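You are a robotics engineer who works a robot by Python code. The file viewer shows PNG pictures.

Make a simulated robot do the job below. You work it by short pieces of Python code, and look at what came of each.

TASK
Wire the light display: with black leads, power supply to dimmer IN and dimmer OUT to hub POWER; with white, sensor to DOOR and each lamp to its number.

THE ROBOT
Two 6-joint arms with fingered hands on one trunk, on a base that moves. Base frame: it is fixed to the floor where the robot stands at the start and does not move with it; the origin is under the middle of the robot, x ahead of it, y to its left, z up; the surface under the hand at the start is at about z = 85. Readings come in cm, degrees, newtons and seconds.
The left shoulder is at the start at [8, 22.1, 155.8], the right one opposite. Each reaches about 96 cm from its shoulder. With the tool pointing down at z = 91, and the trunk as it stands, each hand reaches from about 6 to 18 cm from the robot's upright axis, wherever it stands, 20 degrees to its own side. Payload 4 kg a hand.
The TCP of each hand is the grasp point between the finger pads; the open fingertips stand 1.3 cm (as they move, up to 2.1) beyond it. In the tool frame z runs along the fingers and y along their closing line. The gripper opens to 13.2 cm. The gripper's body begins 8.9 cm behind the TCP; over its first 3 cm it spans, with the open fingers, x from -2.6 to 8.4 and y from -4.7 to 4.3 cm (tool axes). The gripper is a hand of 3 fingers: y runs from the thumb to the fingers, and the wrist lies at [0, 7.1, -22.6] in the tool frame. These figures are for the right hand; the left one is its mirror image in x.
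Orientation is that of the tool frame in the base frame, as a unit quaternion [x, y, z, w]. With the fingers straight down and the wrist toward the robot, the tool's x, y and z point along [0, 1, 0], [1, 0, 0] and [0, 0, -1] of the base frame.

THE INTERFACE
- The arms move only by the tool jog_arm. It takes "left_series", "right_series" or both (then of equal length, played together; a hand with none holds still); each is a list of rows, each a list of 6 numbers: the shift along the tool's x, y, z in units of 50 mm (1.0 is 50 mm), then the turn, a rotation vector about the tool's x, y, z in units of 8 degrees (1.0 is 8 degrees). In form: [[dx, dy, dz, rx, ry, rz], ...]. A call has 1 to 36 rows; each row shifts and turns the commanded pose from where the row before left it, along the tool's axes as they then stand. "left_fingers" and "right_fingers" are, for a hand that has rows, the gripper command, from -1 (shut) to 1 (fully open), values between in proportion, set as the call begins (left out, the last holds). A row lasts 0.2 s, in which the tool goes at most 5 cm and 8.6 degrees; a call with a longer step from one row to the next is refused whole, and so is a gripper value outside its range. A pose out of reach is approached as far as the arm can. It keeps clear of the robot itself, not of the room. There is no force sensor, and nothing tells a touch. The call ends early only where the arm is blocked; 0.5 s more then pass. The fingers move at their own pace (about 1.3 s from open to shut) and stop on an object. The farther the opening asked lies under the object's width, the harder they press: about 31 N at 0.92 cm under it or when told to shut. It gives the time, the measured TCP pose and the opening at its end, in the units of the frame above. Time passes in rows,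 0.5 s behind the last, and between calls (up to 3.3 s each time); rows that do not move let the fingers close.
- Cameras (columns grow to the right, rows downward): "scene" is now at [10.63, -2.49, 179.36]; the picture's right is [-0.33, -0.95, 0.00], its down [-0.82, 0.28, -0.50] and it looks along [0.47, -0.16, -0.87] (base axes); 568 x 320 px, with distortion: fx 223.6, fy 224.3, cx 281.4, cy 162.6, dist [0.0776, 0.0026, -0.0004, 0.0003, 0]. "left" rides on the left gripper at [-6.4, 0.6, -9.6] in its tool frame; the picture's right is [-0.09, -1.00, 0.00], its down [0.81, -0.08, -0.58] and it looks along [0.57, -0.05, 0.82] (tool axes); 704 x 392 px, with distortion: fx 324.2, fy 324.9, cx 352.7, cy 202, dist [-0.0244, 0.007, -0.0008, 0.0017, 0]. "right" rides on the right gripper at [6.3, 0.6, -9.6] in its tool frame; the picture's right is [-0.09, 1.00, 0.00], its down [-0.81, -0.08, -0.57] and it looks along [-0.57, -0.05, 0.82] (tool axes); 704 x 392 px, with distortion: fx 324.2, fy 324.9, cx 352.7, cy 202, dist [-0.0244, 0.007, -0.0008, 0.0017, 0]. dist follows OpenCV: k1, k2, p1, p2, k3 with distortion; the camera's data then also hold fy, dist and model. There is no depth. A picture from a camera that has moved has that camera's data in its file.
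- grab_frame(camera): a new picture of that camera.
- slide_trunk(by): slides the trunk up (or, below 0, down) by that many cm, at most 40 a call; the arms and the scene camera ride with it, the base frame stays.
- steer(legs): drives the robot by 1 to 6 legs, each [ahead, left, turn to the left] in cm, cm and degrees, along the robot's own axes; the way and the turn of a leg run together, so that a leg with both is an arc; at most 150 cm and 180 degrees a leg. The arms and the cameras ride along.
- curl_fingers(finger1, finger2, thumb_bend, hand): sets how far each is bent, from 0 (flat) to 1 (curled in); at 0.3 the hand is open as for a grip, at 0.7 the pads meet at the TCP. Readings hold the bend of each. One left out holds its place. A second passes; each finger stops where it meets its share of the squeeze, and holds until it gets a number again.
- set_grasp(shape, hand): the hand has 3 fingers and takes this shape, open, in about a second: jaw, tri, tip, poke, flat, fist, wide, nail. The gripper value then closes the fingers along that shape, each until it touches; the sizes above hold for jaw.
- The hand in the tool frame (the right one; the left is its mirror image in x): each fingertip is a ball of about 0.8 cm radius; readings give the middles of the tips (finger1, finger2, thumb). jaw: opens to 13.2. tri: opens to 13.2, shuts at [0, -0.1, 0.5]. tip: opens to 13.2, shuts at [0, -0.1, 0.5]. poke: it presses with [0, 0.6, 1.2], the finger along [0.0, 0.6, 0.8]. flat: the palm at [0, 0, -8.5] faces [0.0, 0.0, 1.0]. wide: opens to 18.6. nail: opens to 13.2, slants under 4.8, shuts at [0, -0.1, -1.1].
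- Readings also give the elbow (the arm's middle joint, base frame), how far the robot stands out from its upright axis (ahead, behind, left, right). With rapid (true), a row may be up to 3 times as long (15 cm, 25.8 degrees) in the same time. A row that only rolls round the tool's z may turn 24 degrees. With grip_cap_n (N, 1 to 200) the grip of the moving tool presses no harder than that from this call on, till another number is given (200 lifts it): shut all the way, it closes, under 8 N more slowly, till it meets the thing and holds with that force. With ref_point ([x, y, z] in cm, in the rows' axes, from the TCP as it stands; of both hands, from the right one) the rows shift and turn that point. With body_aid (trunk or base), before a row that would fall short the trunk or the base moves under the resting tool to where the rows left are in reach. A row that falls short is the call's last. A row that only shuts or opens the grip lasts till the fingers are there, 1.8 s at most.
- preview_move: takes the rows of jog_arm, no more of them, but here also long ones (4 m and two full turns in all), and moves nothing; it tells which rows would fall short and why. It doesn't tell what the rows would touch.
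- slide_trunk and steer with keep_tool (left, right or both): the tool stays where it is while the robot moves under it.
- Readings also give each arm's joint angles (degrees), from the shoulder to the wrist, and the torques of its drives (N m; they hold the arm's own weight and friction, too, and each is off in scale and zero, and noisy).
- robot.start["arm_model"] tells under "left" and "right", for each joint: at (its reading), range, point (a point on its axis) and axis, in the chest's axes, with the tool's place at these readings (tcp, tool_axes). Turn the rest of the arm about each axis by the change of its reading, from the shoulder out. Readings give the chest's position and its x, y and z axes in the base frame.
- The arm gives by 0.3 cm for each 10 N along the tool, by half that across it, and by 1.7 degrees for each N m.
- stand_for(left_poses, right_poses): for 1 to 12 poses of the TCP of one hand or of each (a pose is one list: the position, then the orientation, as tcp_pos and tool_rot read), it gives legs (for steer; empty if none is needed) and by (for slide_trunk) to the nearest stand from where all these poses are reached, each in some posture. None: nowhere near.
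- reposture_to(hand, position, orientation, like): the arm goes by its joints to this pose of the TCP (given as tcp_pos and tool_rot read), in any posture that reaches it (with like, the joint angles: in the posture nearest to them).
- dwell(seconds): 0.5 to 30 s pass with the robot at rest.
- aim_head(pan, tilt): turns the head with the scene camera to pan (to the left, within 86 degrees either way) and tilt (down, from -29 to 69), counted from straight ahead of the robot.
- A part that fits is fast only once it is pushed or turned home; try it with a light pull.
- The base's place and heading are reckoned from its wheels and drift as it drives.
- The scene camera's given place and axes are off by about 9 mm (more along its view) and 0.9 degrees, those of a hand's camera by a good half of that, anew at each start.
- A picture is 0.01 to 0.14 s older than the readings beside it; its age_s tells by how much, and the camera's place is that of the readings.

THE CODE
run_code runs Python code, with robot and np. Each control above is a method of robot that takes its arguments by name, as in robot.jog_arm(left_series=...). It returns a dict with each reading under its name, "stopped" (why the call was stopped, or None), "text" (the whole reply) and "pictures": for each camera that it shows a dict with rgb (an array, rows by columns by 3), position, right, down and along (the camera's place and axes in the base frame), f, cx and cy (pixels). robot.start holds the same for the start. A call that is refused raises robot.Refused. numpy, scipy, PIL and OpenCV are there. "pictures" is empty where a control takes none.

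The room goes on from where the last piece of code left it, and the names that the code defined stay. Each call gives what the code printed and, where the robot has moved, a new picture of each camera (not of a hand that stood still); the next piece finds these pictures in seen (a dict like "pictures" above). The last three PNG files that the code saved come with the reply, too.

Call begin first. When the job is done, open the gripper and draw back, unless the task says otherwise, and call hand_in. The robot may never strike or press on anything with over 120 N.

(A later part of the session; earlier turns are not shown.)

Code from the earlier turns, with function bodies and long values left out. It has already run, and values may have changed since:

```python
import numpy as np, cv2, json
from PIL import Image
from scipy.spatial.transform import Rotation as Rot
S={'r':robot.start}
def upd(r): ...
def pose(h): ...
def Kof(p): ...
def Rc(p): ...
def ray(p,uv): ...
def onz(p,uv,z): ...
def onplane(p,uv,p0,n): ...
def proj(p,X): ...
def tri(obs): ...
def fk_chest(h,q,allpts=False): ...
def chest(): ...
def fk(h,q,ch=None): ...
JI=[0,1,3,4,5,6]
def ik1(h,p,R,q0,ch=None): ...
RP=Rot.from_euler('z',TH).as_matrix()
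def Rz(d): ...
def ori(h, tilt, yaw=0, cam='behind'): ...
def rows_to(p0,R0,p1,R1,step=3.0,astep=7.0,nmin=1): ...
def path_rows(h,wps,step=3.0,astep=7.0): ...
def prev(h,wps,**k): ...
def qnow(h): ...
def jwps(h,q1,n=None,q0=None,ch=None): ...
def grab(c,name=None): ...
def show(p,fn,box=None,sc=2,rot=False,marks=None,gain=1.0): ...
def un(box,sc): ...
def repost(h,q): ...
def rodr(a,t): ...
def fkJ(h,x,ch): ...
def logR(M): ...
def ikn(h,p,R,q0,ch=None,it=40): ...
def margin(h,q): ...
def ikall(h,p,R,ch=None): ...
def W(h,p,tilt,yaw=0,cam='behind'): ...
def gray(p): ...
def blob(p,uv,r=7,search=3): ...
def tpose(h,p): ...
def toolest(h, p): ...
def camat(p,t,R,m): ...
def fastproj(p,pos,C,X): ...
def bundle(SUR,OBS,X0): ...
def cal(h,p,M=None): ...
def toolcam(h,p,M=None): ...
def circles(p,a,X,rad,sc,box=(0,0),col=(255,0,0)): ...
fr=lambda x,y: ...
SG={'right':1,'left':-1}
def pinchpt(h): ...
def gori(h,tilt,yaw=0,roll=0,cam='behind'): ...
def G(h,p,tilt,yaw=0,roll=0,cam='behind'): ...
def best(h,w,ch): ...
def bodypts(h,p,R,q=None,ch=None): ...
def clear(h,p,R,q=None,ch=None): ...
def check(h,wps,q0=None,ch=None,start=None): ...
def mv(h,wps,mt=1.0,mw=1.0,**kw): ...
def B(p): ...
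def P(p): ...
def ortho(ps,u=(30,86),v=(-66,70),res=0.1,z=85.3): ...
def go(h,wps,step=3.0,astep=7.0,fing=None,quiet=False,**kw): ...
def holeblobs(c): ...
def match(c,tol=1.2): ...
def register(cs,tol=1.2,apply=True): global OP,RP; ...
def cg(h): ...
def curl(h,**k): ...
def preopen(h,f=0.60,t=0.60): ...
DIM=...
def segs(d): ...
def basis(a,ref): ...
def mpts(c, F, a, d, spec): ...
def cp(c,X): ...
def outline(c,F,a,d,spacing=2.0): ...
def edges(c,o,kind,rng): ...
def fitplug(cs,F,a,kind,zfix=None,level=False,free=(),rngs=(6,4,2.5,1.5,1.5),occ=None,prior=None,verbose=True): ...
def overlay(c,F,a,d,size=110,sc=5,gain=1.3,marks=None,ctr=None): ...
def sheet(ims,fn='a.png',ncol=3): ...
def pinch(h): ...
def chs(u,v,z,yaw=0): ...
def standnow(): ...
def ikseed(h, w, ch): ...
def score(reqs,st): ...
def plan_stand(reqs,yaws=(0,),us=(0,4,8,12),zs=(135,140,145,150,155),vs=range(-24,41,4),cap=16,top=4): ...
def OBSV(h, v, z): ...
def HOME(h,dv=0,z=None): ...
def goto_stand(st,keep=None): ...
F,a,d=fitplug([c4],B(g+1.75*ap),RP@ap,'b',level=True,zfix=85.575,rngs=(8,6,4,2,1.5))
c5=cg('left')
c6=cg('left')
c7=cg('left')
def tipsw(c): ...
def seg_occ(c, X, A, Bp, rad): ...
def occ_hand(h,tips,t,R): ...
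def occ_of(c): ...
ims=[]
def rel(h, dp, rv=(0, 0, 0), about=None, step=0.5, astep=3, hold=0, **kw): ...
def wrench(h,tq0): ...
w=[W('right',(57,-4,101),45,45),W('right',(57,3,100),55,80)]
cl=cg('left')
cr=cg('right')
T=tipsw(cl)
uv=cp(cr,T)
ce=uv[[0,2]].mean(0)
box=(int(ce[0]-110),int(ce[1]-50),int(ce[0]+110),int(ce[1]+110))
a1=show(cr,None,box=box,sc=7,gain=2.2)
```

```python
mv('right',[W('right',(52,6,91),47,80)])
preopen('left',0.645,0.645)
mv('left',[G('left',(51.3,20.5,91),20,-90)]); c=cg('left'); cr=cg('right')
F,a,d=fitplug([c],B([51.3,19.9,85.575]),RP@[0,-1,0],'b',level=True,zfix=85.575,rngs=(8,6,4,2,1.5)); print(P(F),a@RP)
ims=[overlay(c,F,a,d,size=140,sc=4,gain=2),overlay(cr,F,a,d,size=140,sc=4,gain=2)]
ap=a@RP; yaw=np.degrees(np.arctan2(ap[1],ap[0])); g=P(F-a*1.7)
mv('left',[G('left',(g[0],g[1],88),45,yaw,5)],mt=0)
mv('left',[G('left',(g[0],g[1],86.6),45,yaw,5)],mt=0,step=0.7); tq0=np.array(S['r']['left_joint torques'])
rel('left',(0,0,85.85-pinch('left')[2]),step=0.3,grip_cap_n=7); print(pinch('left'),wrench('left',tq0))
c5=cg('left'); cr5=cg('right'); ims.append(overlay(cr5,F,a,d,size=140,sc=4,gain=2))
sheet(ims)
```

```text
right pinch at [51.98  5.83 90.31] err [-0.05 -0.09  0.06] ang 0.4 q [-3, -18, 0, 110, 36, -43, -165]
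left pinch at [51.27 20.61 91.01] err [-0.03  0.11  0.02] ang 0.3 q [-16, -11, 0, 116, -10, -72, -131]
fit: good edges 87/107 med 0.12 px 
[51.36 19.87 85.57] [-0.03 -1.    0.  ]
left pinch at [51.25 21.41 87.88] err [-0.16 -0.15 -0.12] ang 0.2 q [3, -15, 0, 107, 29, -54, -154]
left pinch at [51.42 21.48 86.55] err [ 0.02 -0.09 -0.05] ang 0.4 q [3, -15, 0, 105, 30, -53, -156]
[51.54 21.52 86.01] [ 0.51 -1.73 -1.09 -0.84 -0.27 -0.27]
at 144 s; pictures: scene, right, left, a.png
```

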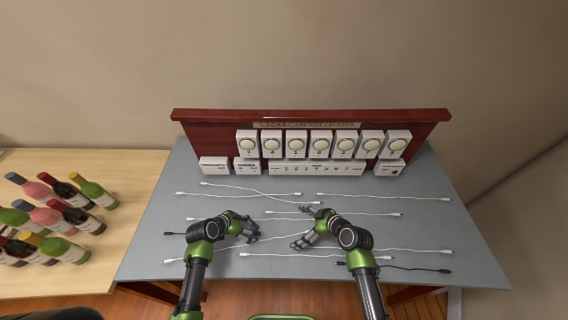

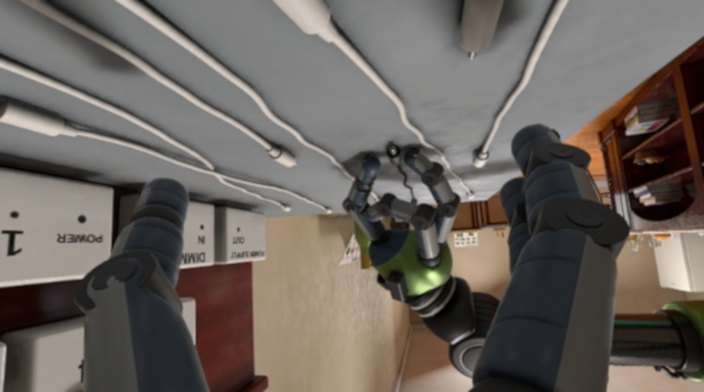

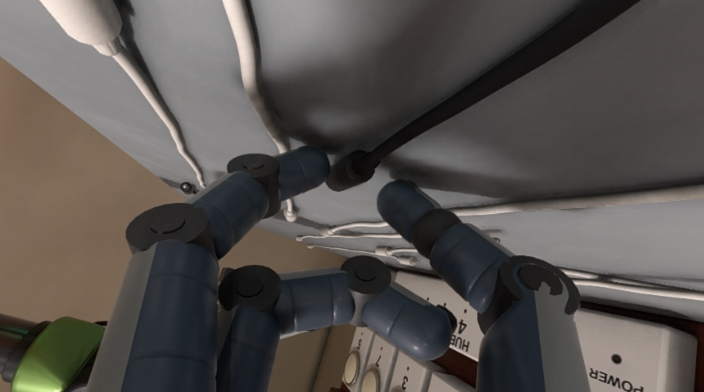

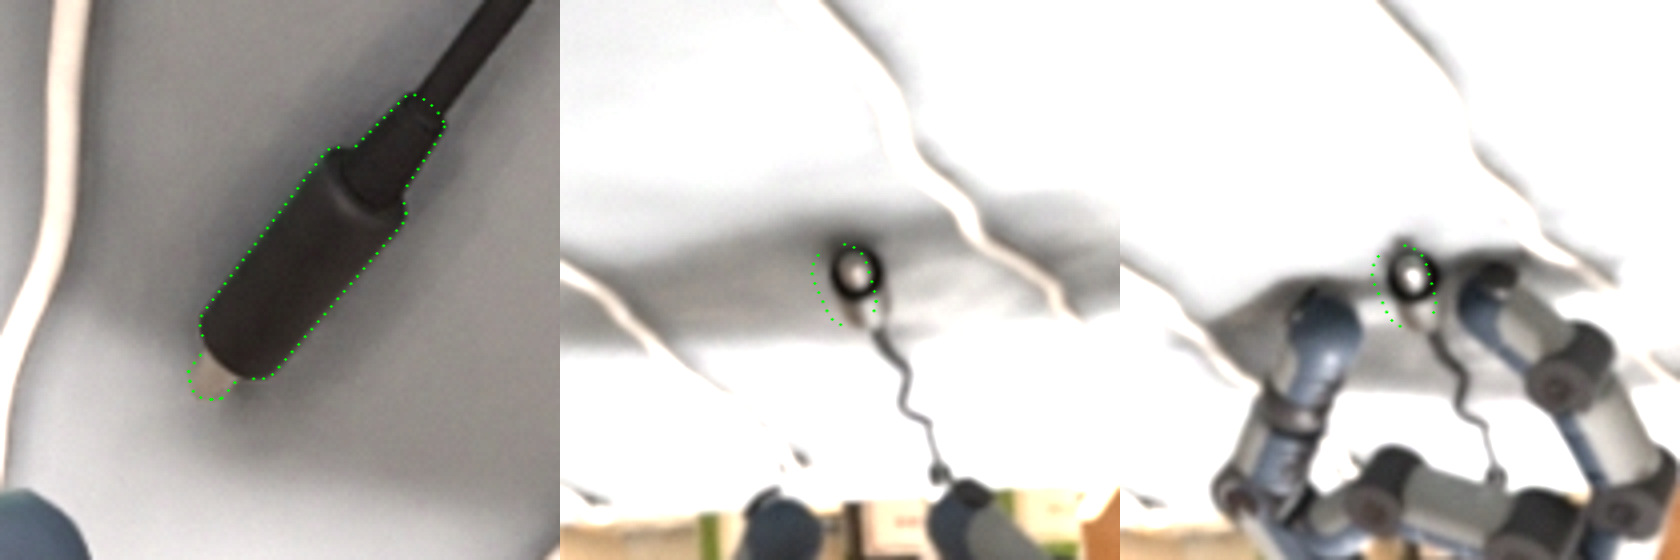

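```python
def crop(c,X,size=90,sc=6,gain=1.5,rot=False):
    ce=cp(c,X)[0]; box=(int(ce[0]-size/2),int(ce[1]-size/2)); return show(c,None,box=box+(box[0]+size,box[1]+size),sc=sc,gain=gain,rot=rot)
rel('left',(-0.1,0,-0.08))
r=curl('left',finger1=0.71,thumb_bend=0.71); print(r['left_fingertips'],r['left_bend'],r['left_width'],pinch('left'),wrench('left',tq0))
ims=[crop(cg('right'),F,rot=True,gain=1.3)]; i2=[crop(cg('left'),F-a*1.7,gain=2.5)]
for dz in (0.7,1.5):
    r=rel('left',(0,0,dz),step=0.5); print(r['left_fingertips'],r['left_bend'],r['left_width'],pinch('left'))
    ims.append(crop(cg('right'),F,rot=True,gain=1.3)); i2.append(crop(cg('left'),B(pinch('left')),gain=2.5))
sheet(ims+i2)
```

```text
[[-1.22, 1.32, 0.61], [1.23, -2.16, -4.43], [0.07, -1.84, 0.48]] [0.67, 1.0, 0.65] 1.85 [51.47 21.59 86.14] [-0.9  -1.62 -2.69 -1.28 -0.59 -0.41]
[[-1.18, 0.98, 0.42], [1.23, -2.16, -4.43], [-0.06, -2.04, 0.54]] [0.69, 1.0, 0.65] 1.71 [51.4  21.57 86.38]
[[-1.18, 0.98, 0.42], [1.23, -2.16, -4.43], [-0.06, -2.04, 0.54]] [0.69, 1.0, 0.65] 1.71 [51.48 21.61 88.03]
at 148 s; pictures: scene, left, a.png
```

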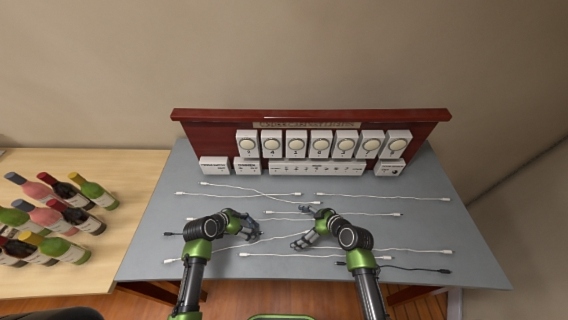

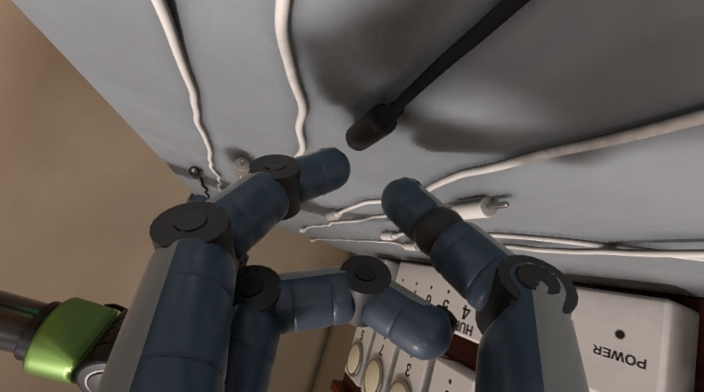

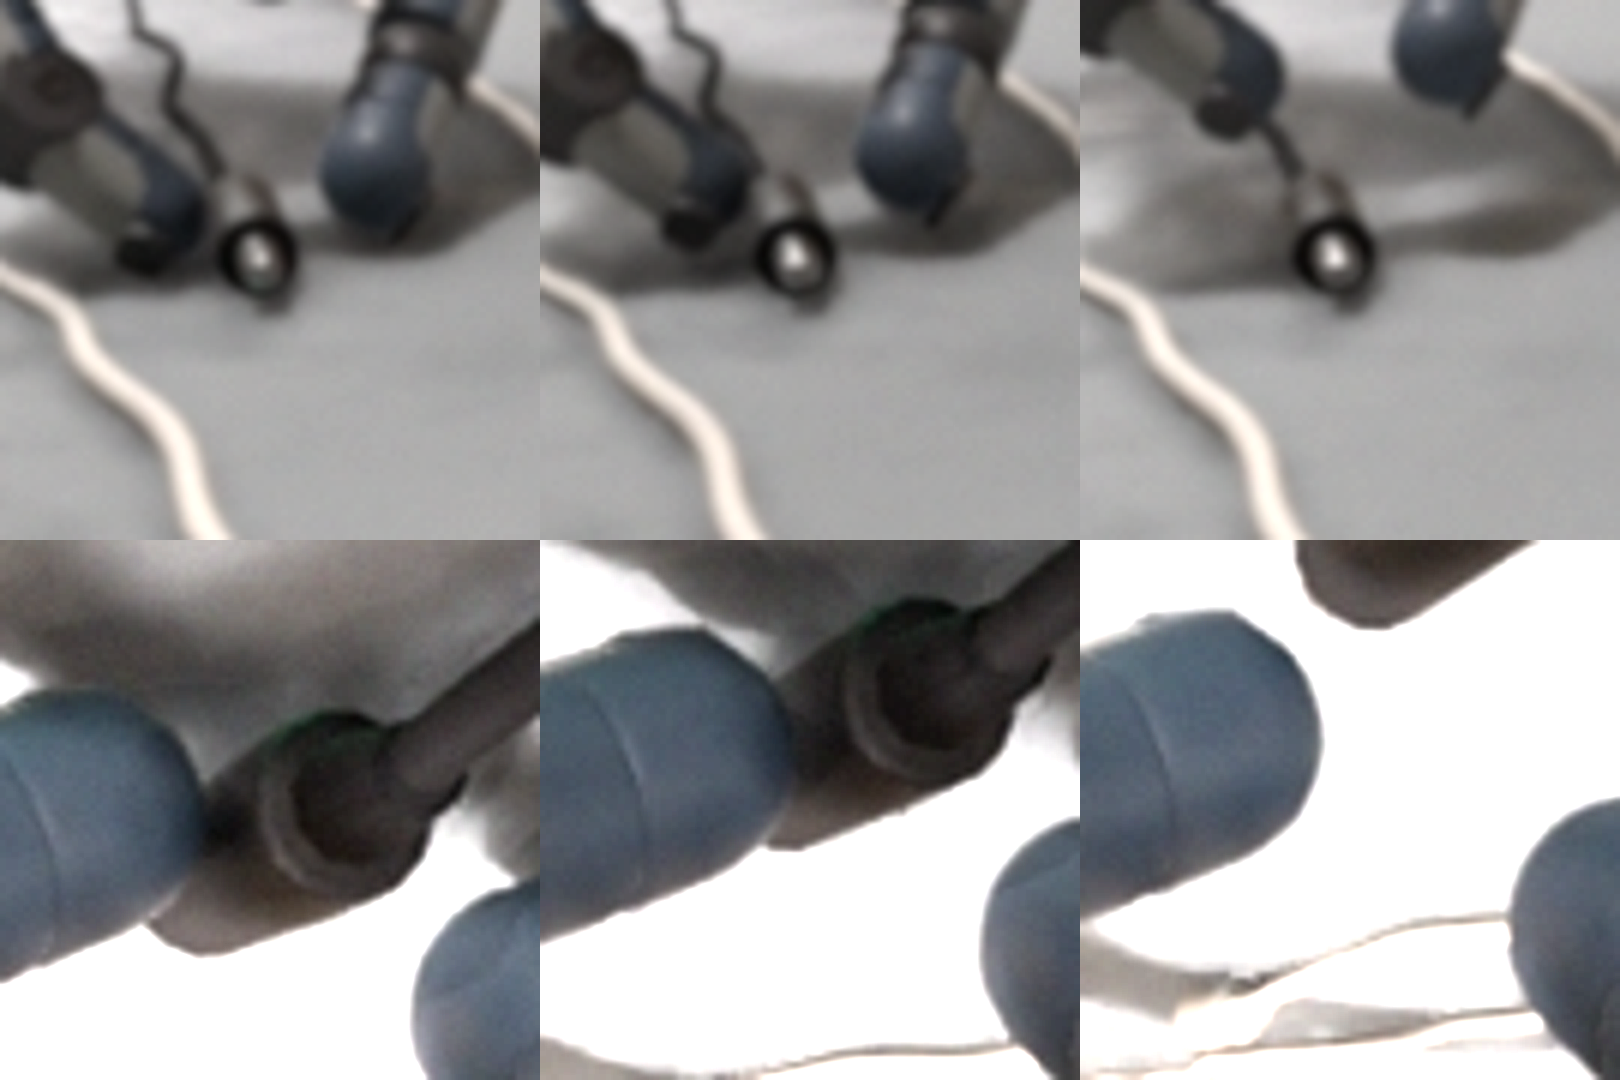

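```python
def fz(h,tq0):
    # vertical contact force (N, up) from the shoulder and elbow torques
    J=fkJ(h,qnow(h)[JI],chest())[2][2,1:3]/100; dt=wrench(h,tq0)[1:3]
    return -float(J@dt/(J@J))
preopen('left',0.655,0.66)
mv('left',[G('left',(g[0],g[1],86.7),45,yaw,5)],mt=0,step=0.7)
rel('left',(0,0,-0.2),grip_cap_n=15); tq0=np.array(S['r']['left_joint torques'])
for k in range(8):
    rel('left',(0,0,-0.1)); f_=fz('left',tq0); print(pinch('left'),round(f_,1))
    if f_>2.2: break
r=curl('left',finger1=0.70,thumb_bend=0.70); print(r['left_fingertips'],r['left_bend'],r['left_width'],pinch('left'),fz('left',tq0))
ims=[crop(cg('right'),F,rot=True,gain=1.3)]; i2=[crop(cg('left'),F-a*1.7,gain=2.5)]
for dz in (0.7,1.5):
    r=rel('left',(0,0,dz),step=0.5); print(r['left_fingertips'],r['left_bend'],r['left_width'],pinch('left'))
    ims.append(crop(cg('right'),F,rot=True,gain=1.3)); i2.append(crop(cg('left'),B(pinch('left')),gain=2.5))
sheet(ims+i2)
```

```text
left pinch at [51.24 21.56 86.8 ] err [-0.17 -0.01  0.1 ] ang 0.2 q [3, -15, 0, 105, 29, -53, -155]
[51.36 21.64 86.52] 0.9
[51.36 21.56 86.21] -0.4
[51.37 21.56 86.2 ] 0.0
[51.37 21.56 86.2 ] 0.6
[51.33 21.69 86.  ] 1.0
[51.35 21.65 86.06] 1.4
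[51.38 21.67 86.03] 4.8
[[-1.17, 1.43, 0.68], [1.23, -2.16, -4.43], [0.02, -1.0, 0.41]] [0.66, 1.0, 0.7] 1.18 [51.18 21.71 86.18] 6.7839003128657325
[[-1.17, 1.15, 0.79], [1.23, -2.16, -4.43], [-0.01, -0.86, 0.44]] [0.67, 1.0, 0.7] 0.92 [51.29 21.62 86.44]
[[-1.17, 1.15, 0.79], [1.23, -2.16, -4.43], [-0.01, -0.86, 0.44]] [0.67, 1.0, 0.7] 0.91 [51.27 21.55 88.03]
at 158 s; pictures: scene, left, a.png
```

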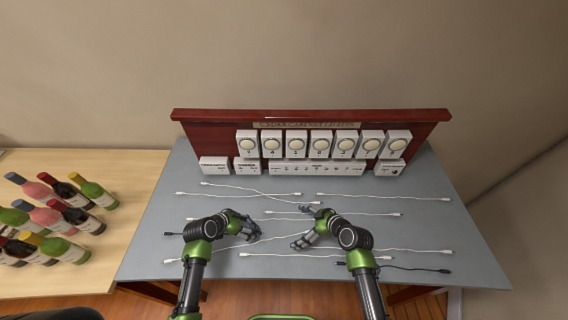

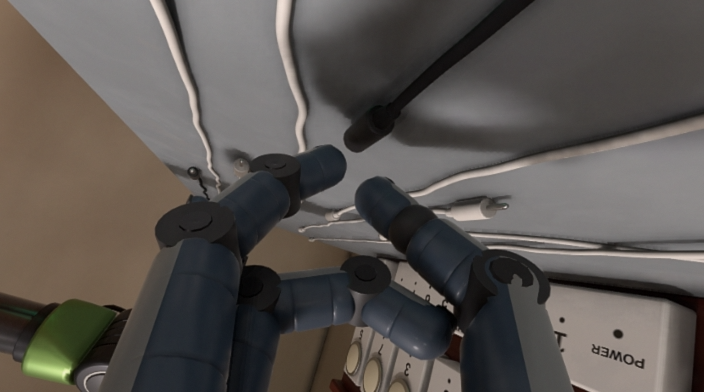

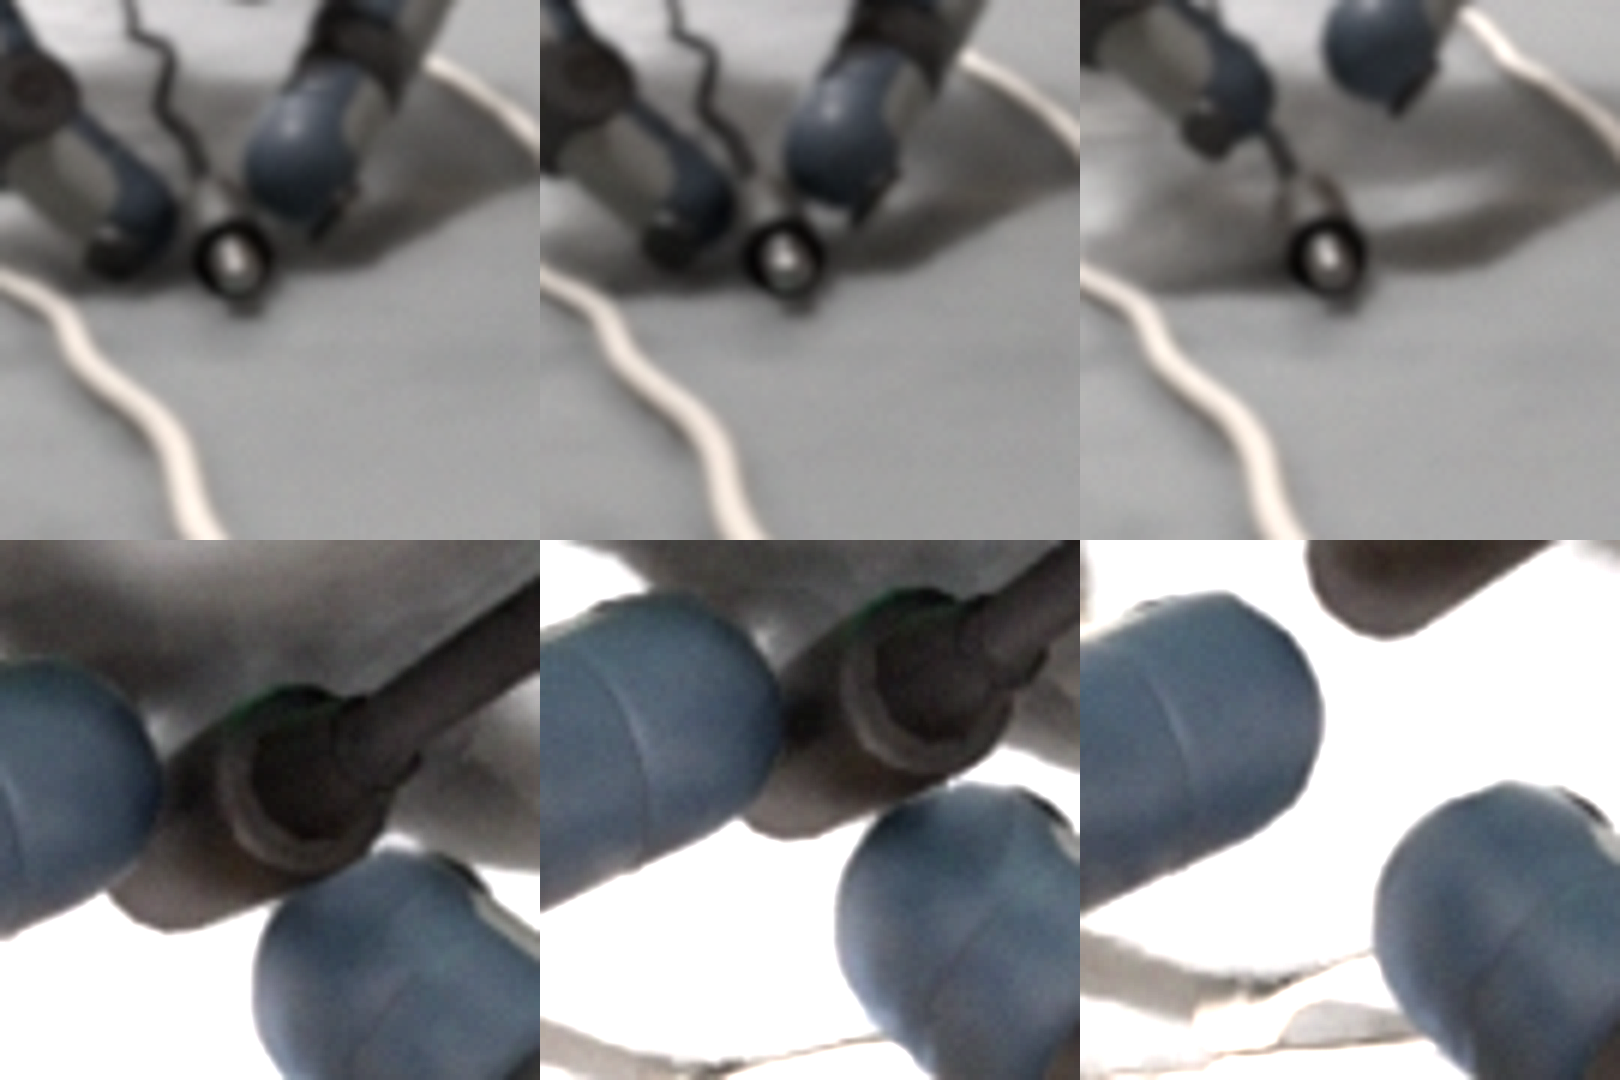

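```python
def NP(h): return np.array([0,-0.04,-1.12])
def N(h,p,tilt=0,yaw=0,roll=0,phi=0):
    R=RP@Rz(yaw)@Rot.from_euler('x',-roll*SG[h],degrees=True).as_matrix()@ori(h,tilt,0)@Rz(phi*SG[h]); return (B(p)-R@NP(h),R)
def npos(h):
    p,R=pose(h); return P(p+R@NP(h))
def fing(h,width,cap=None,n=1):
    kw={'grip_cap_n':cap} if cap else {}
    return upd(robot.jog_arm(**{h+'_series':[[0.]*6]*n,h+'_fingers':float(np.clip(-1+width/6.6,-1,1))},**kw))
rel('left',(0,0,5),step=2)
upd(robot.set_grasp(shape='nail',hand='left')); r=fing('left',2.2,cap=30); print(r['left_fingertips'],r['left_width'])
mv('left',[N('left',(51.3,20.5,91),0,-90)]); c=cg('left')
F,a,d=fitplug([c],F,a,'b',level=True,zfix=85.575,rngs=(8,6,4,2,1.5)); print(P(F),a@RP)
ap=a@RP; yaw=np.degrees(np.arctan2(ap[1],ap[0])); g=P(F-a*1.3)
mv('left',[N('left',(g[0],g[1],86.7),0,yaw)],mt=0,step=1.0)
rel('left',(0,0,-0.2)); tq0=np.array(S['r']['left_joint torques'])
for k in range(10):
    rel('left',(0,0,-0.1)); f_=fz('left',tq0); print(npos('left'),round(f_,1))
    if f_>2.2: break
ims=[crop(cg('right'),F,rot=True,gain=1.3)]; i2=[crop(cg('left'),F-a*1.3,gain=2.5)]
r=fing('left',0,cap=5); print(r['left_fingertips'],r['left_bend'],r['left_width'],npos('left'),fz('left',tq0))
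ims.append(crop(cg('right'),F,rot=True,gain=1.3)); i2.append(crop(cg('left'),B(npos('left')),gain=2.5))
r=rel('left',(0,0,2.4),step=0.8); print(r['left_fingertips'],r['left_bend'],r['left_width'],npos('left'))
ims.append(crop(cg('right'),F+[0,0,2],rot=True,gain=1.3)); i2.append(crop(cg('left'),B(npos('left')),gain=2.5))
sheet(ims+i2)
```

```text
[[-1.23, 1.88, -0.97], [1.19, 1.84, -0.99], [0.09, -2.04, -1.13]] 2.09
left pinch at [51.31 21.1  89.57] err [ 0.01 -0.    0.14] ang 0.2 q [-25, -10, 0, 114, -17, -67, -154]
fit: good edges 95/107 med 0.15 px 
[51.41 19.91 85.57] [-0.01 -1.   -0.  ]
left pinch at [51.22 21.55 85.14] err [-0.2  -0.26  0.01] ang 0.3 q [-24, -11, 0, 107, -17, -60, -153]
[51.24 21.29 86.36] -0.3
[51.23 21.14 86.33] -0.1
[51.38 21.12 86.35] -2.2
[51.38 21.12 86.33] -1.4
[51.43 21.35 86.  ] 0.5
[51.43 21.35 85.96] 2.2
[51.43 21.35 85.95] 1.4
[51.31 21.17 85.94] 3.8
[[-1.11, 1.17, -0.99], [1.17, 1.15, -1.1], [0.0, -1.21, -1.19]] [0.73, 0.72, 0.55] 0.76 [51.32 21.13 85.92] 3.8867724493035367
[[-1.11, 1.17, -0.99], [1.17, 1.15, -1.1], [0.0, -1.21, -1.19]] [0.73, 0.73, 0.55] 0.66 [51.23 21.08 88.05]
at 172 s; pictures: scene, left, a.png
```

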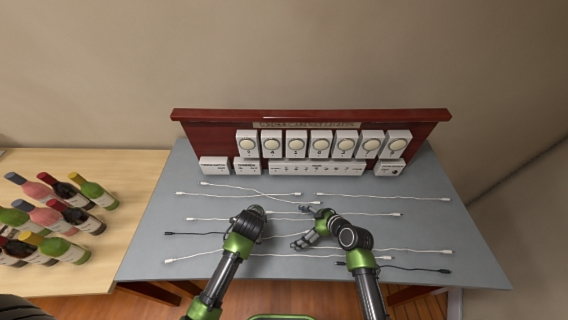

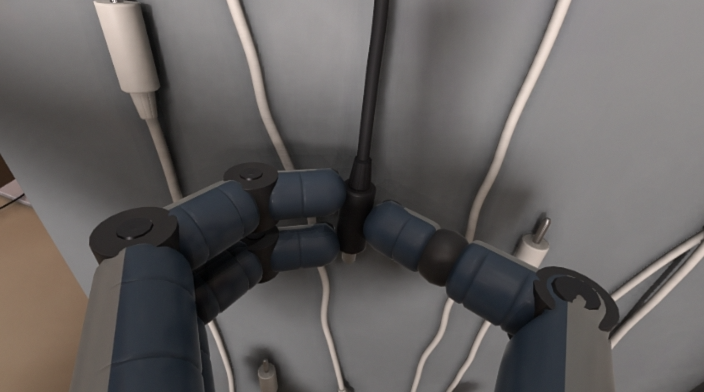

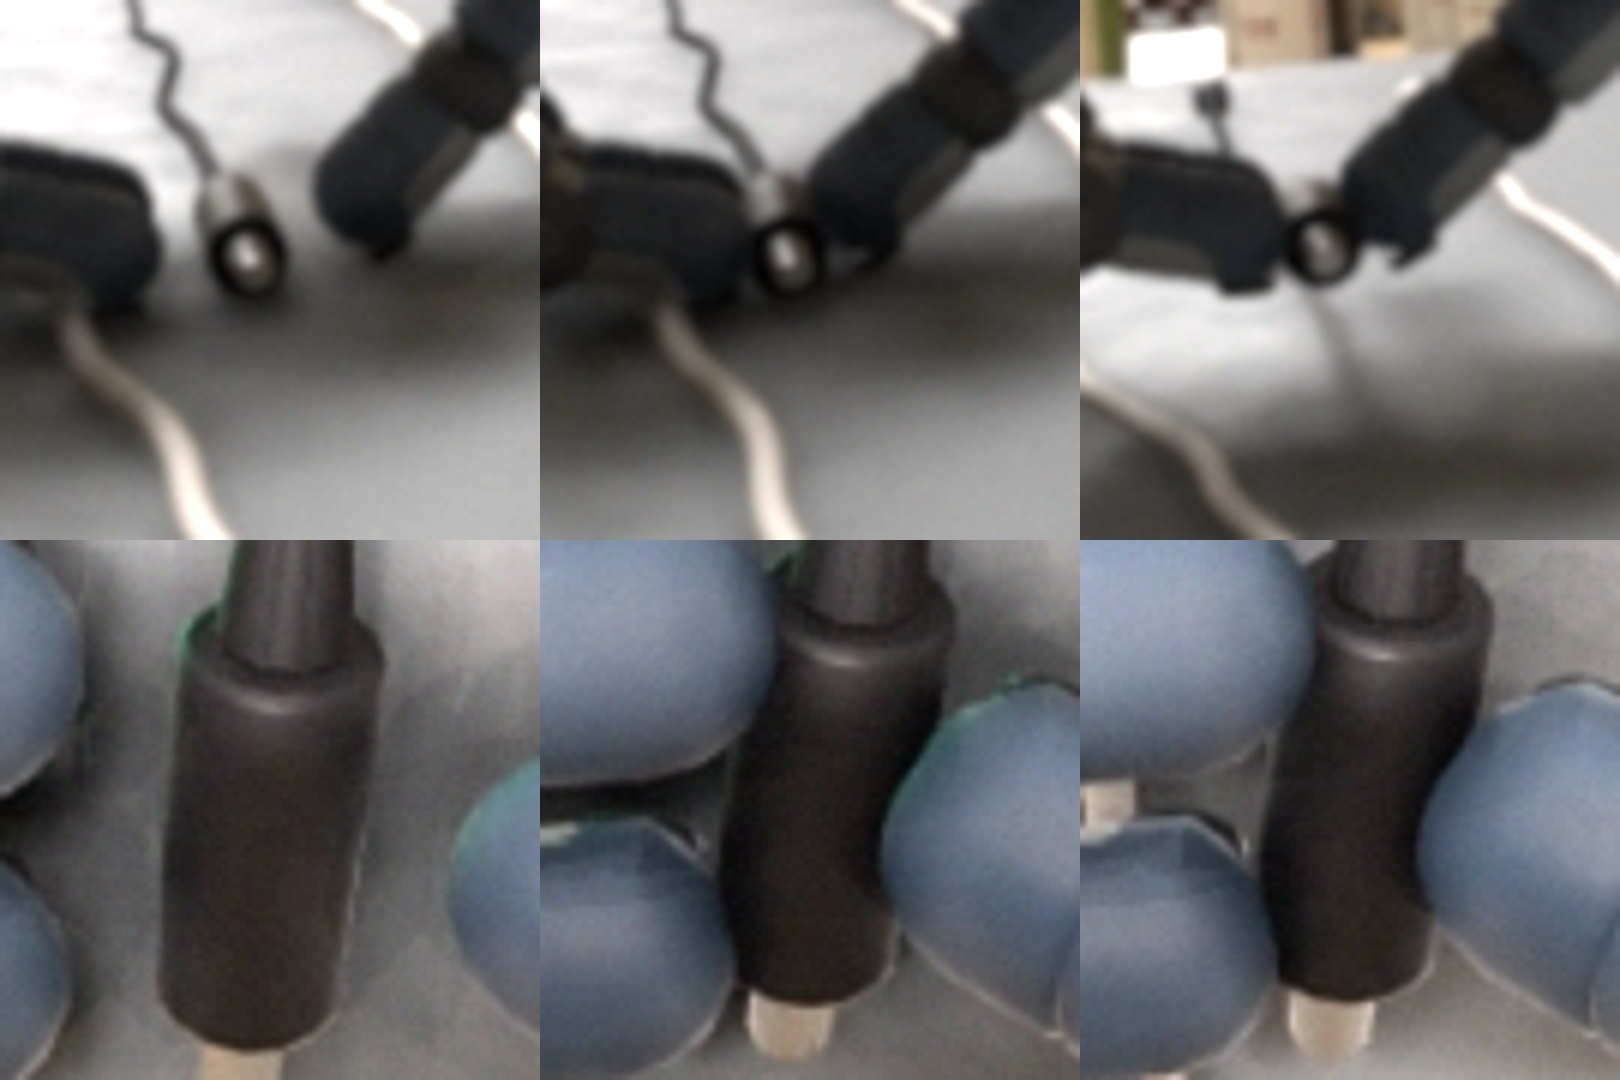

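```python
def inhand(h,Ft,at,kind,c=None,extra=(),rngs=(4,3,2,1.5,1.5),verbose=False):
    c=c or cg(h); tips=np.array(c['state'][h+'_fingertips'])
    t,R=c['t'],c['R']; caps=[]
    nail=tips[0,2]<-0.4
    for i,sy in ((0,1),(1,1),(2,-1)):
        if i==1 and c['state'][h+'_bend'][1]>0.9: continue
        A=tips[i]; Bp=A+(np.array([0,sy*2,-0.2 if i<2 else -0.8]) if nail else np.array([0,sy*1.6,-1.2])); caps.append((t+R@A,t+R@Bp,0.95 if i<2 else 1.0))
    def occ(cc,o,X):
        hid=np.zeros(len(X),bool)
        for A,Bp,rad in caps: hid|=seg_occ(cc,X,A,Bp,rad)
        return hid
    F,a,d=fitplug([c]+list(extra),t+R@Ft,R@at,kind,occ=occ,rngs=rngs,verbose=verbose)
    return R.T@(F-t),R.T@a,c,F,a
Ft=np.array([1.3,-0.05,-0.8]);at=np.array([1.,0,0]); ims=[]
for k,(cap,dw) in enumerate(((5,0),(5,10),(10,1),(10,10))):
    if cap>5: fing('left',0,cap=cap)
    if dw: upd(robot.dwell(seconds=dw))
    Ft,at,c,Fw,aw=inhand('left',Ft,at,'b',verbose=True); print(cap,dw,Ft,at,S['r']['left_fingertips'])
    ims.append(overlay(c,Fw,aw,DIM['b'],size=130,sc=3.2,gain=2.2,ctr=(355,205)))
sheet(ims,ncol=4)
```

```text
fit: good edges 65/131 med 0.25 px 
5 0 [ 1.45 -0.11 -0.65] [ 1.    0.03 -0.03] [[-1.11, 1.17, -0.99], [1.17, 1.15, -1.1], [0.0, -1.21, -1.19]]
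fit: good edges 65/131 med 0.18 px 
5 10 [ 1.5  -0.12 -0.61] [ 1.    0.03 -0.04] [[-1.11, 1.17, -0.99], [1.17, 1.15, -1.1], [0.0, -1.21, -1.19]]
fit: good edges 61/130 med 0.19 px 
10 1 [ 1.48 -0.08 -0.63] [ 1.    0.03 -0.04] [[-1.11, 1.17, -0.99], [1.17, 1.15, -1.1], [-0.05, -1.1, -1.18]]
fit: good edges 62/131 med 0.17 px 
10 10 [ 1.5  -0.13 -0.66] [ 1.    0.03 -0.05] [[-1.21, 1.14, -1.05], [1.29, 1.14, -1.22], [0.01, -1.19, -1.18]]
at 194 s; pictures: scene, a.png
```

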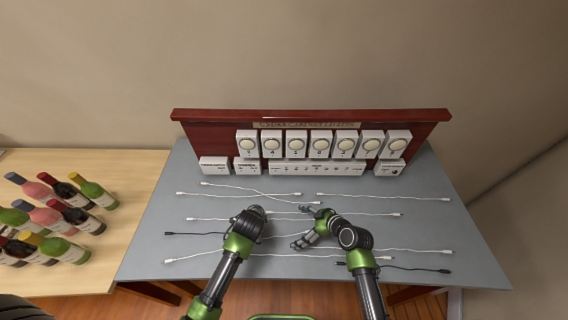

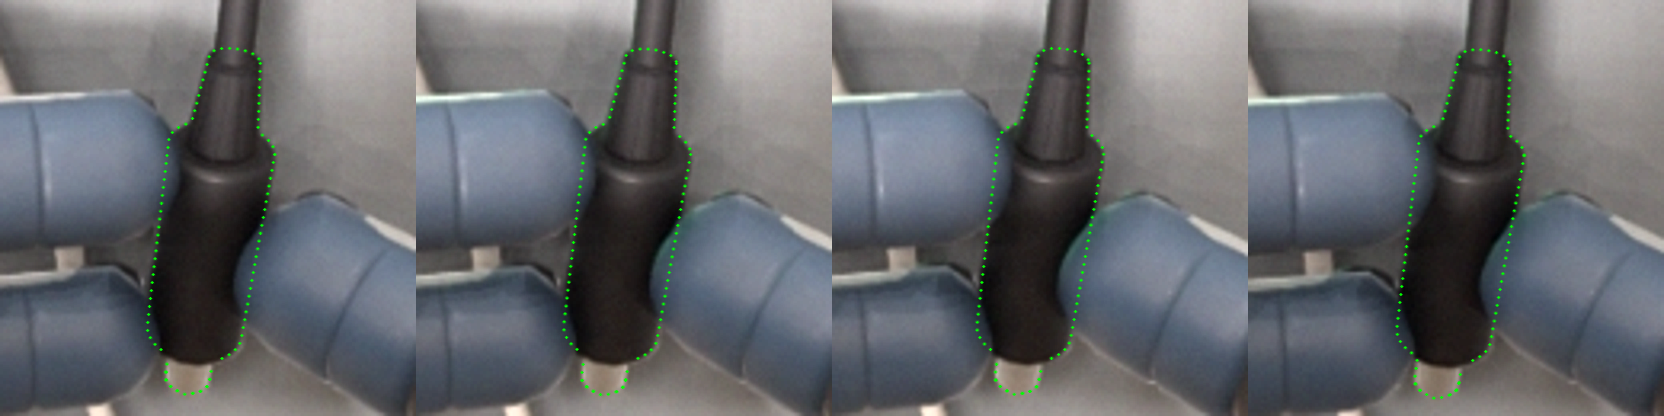

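```python
ims=[]
for k,(cap,dw) in enumerate(((18,1),(18,8),(31,1),(31,8))):
    fing('left',0,cap=cap)
    if dw: upd(robot.dwell(seconds=dw))
    Ft,at,c,Fw,aw=inhand('left',Ft,at,'b',verbose=True); print(cap,dw,Ft,at,S['r']['left_fingertips'])
    ims.append(overlay(c,Fw,aw,DIM['b'],size=130,sc=3.2,gain=2.2,ctr=(355,205)))
sheet(ims,ncol=4)
```

```text
fit: good edges 60/132 med 0.13 px 
18 1 [ 1.49 -0.12 -0.69] [ 1.    0.04 -0.05] [[-1.2, 1.01, -1.13], [1.29, 1.14, -1.22], [0.03, -1.11, -1.3]]
fit: good edges 62/130 med 0.09 px 
18 8 [ 1.46 -0.11 -0.71] [ 1.    0.04 -0.04] [[-1.2, 1.01, -1.13], [1.29, 1.14, -1.22], [0.03, -1.11, -1.3]]
fit: good edges 55/132 med 0.11 px 
31 1 [ 1.45 -0.08 -0.72] [ 1.    0.03 -0.02] [[-1.2, 1.01, -1.13], [1.22, 1.14, -1.17], [0.03, -0.95, -1.39]]
fit: good edges 60/130 med 0.14 px 
31 8 [ 1.45 -0.11 -0.7 ] [ 1.    0.03 -0.03] [[-1.2, 1.01, -1.13], [1.22, 1.14, -1.17], [0.01, -1.09, -1.33]]
at 214 s; pictures: scene, a.png
```

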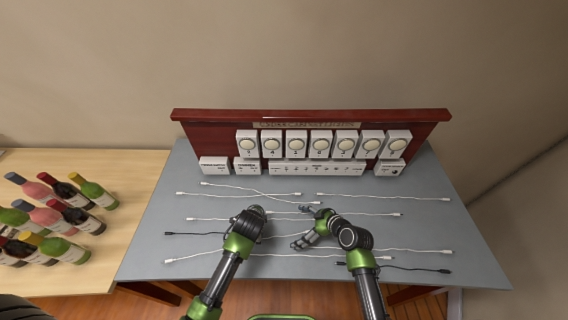

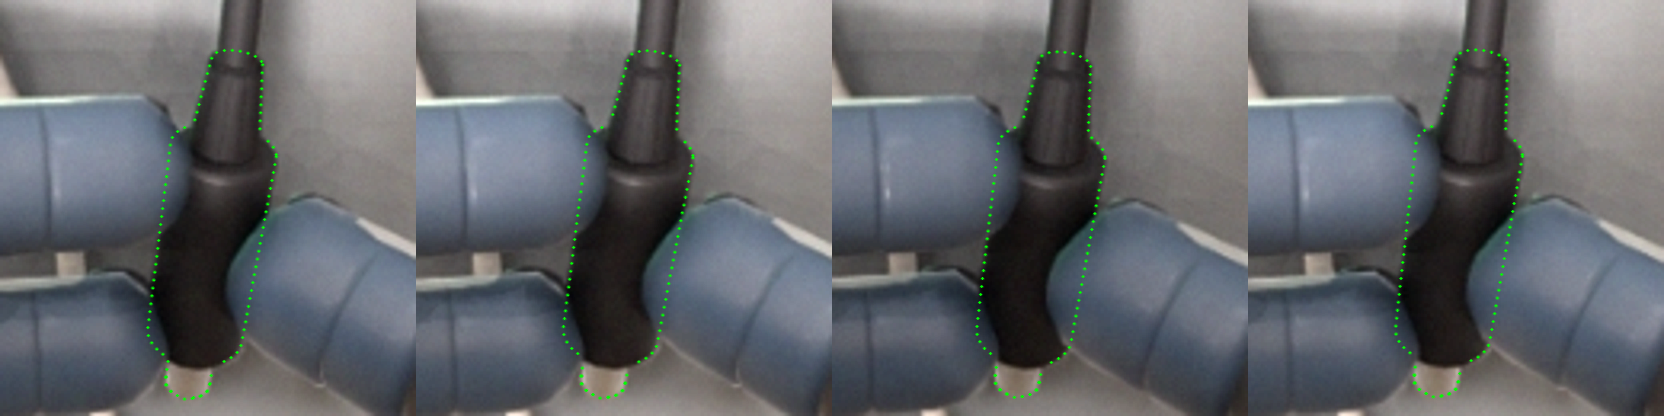

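```python
fing('left',0,cap=6)
rel('left',(0,0,86.0-npos('left')[2]),step=0.7); fing('left',2.4); rel('left',(0,0,5),step=2)
c=cg('left'); F,a,d=fitplug([c],F,a,'b',level=True,zfix=85.575,rngs=(8,6,4,2,1.5)); print(P(F),a@RP)
upd(robot.set_grasp(shape='jaw',hand='left')); r=fing('left',1.7,cap=30); print(r['left_fingertips'],r['left_width'])
ap=a@RP; yaw=np.degrees(np.arctan2(ap[1],ap[0])); g=P(F-a*1.7)
mv('left',[G('left',(g[0],g[1],89),45,yaw,2)],mt=0)
mv('left',[G('left',(g[0],g[1],86.8),45,yaw,2)],mt=0,step=0.7)
def touch(h,thr=2.2,n=10,pos=None):
    rel(h,(0,0,-0.2)); tq0=np.array(S['r'][h+'_joint torques'])
    for k in range(n):
        rel(h,(0,0,-0.1)); f_=fz(h,tq0)
        if f_>thr: break
    print('touch',k,(pos or pinch)(h),round(f_,1)); return tq0
tq0=touch('left')
ims=[crop(cg('right'),F,rot=True,gain=1.3)]; i2=[crop(cg('left'),F-a*1.7,gain=2.5)]
r=fing('left',0,cap=5); print(r['left_fingertips'],r['left_bend'],r['left_width'],pinch('left'),fz('left',tq0))
ims.append(crop(cg('right'),F,rot=True,gain=1.3)); i2.append(crop(cg('left'),B(pinch('left')),gain=2.5))
r=rel('left',(0,0,2.4),step=0.8); print(r['left_fingertips'],r['left_bend'],r['left_width'],pinch('left'))
ims.append(crop(cg('right'),F+[0,0,2],rot=True,gain=1.3)); i2.append(crop(cg('left'),B(pinch('left')),gain=2.5))
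sheet(ims+i2)
```

```text
fit: good edges 91/102 med 0.14 px 
[51.28 19.74 85.57] [-0.03 -1.   -0.  ]
[[-1.27, 1.59, 0.54], [1.22, 1.68, 0.4], [0.03, -1.75, 0.4]] 1.7
left pinch at [51.34 21.47 88.98] err [ 0.01  0.03 -0.02] ang 0.3 q [3, -14, 0, 109, 27, -59, -151]
left pinch at [51.23 21.45 86.78] err [-0.1   0.01 -0.02] ang 0.2 q [3, -14, 0, 105, 28, -56, -153]
touch 4 [51.28 21.38 86.27] 3.1
[[-1.19, 1.2, 0.48], [1.19, 0.5, 0.42], [-0.01, -0.86, 0.34]] [0.68, 0.72, 0.69] 0.31 [51.34 21.63 86.03] 1.8715650175878884
[[-1.21, 1.15, 0.52], [1.19, 0.5, 0.42], [-0.1, -1.01, 0.38]] [0.68, 0.71, 0.69] 0.17 [51.33 21.54 88.43]
at 231 s; pictures: scene, left, a.png
```

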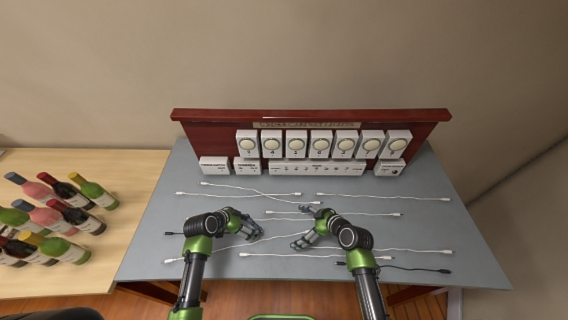

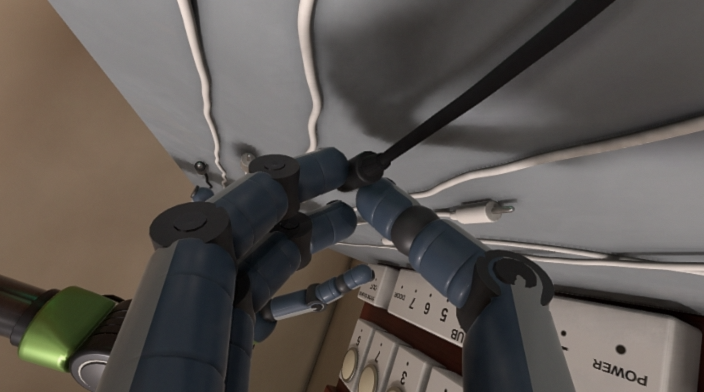

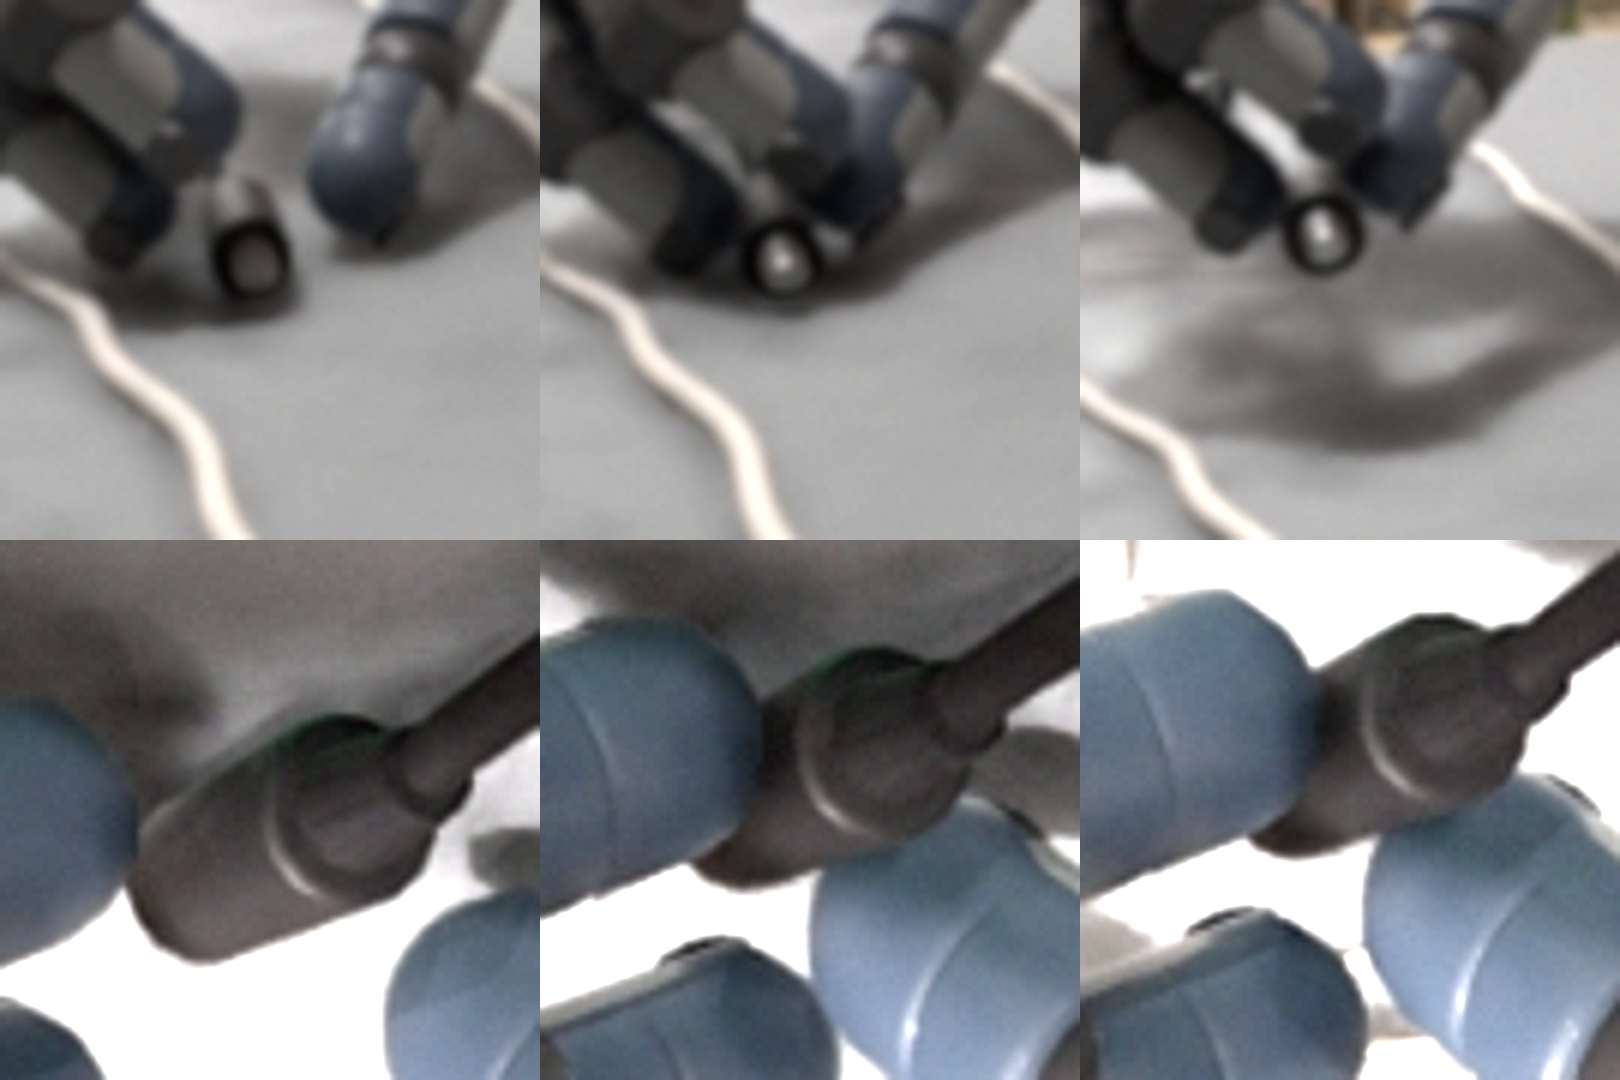

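```python
def nominal(h,tilt,roll,back=1.7,drop=0.45):
    R=gori(h,tilt,0,roll); return pinchpt(h)+R.T@np.array([back,0,-drop]), R.T@np.array([1.,0,0])
Ft,at=nominal('left',45,2); print(Ft,at); ims=[]
for k,(cap,dw) in enumerate(((5,3),(10,3),(16,3),(22,5))):
    fing('left',0,cap=cap); upd(robot.dwell(seconds=dw))
    Ft,at,c,Fw,aw=inhand('left',Ft,at,'b',verbose=True); print(cap,dw,Ft,at,aw@RP,S['r']['left_fingertips'])
    ims.append(overlay(c,Fw,aw,DIM['b'],size=100,sc=4,gain=2.2,ctr=(360,180)))
sheet(ims,ncol=4)
```

```text
[0.19 0.36 1.97] [0.64 0.31 0.71]
fit: good edges 38/70 med 0.14 px 
5 3 [0.32 0.29 2.17] [0.64 0.34 0.69] [-0.06 -1.    0.02] [[-1.21, 1.15, 0.52], [1.19, 0.5, 0.42], [-0.1, -1.01, 0.38]]
fit: good edges 34/71 med 0.15 px 
10 3 [0.33 0.35 2.22] [0.64 0.37 0.68] [-0.08 -1.    0.03] [[-1.2, 1.04, 0.54], [1.29, 0.32, 0.34], [0.06, -0.76, 0.39]]
fit: good edges 0/71 med -1.00 px 
16 3 [0.33 0.35 2.22] [0.64 0.37 0.68] [-0.08 -1.    0.03] [[-1.18, 0.31, 0.35], [1.2, 0.13, 0.4], [0.05, -0.38, 0.13]]
fit: good edges 0/71 med -1.00 px 
22 5 [0.33 0.35 2.22] [0.64 0.37 0.68] [-0.08 -1.    0.03] [[-1.24, 0.19, 0.25], [1.2, 0.11, 0.42], [-0.01, -0.2, 0.14]]
at 248 s; pictures: scene, a.png
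```

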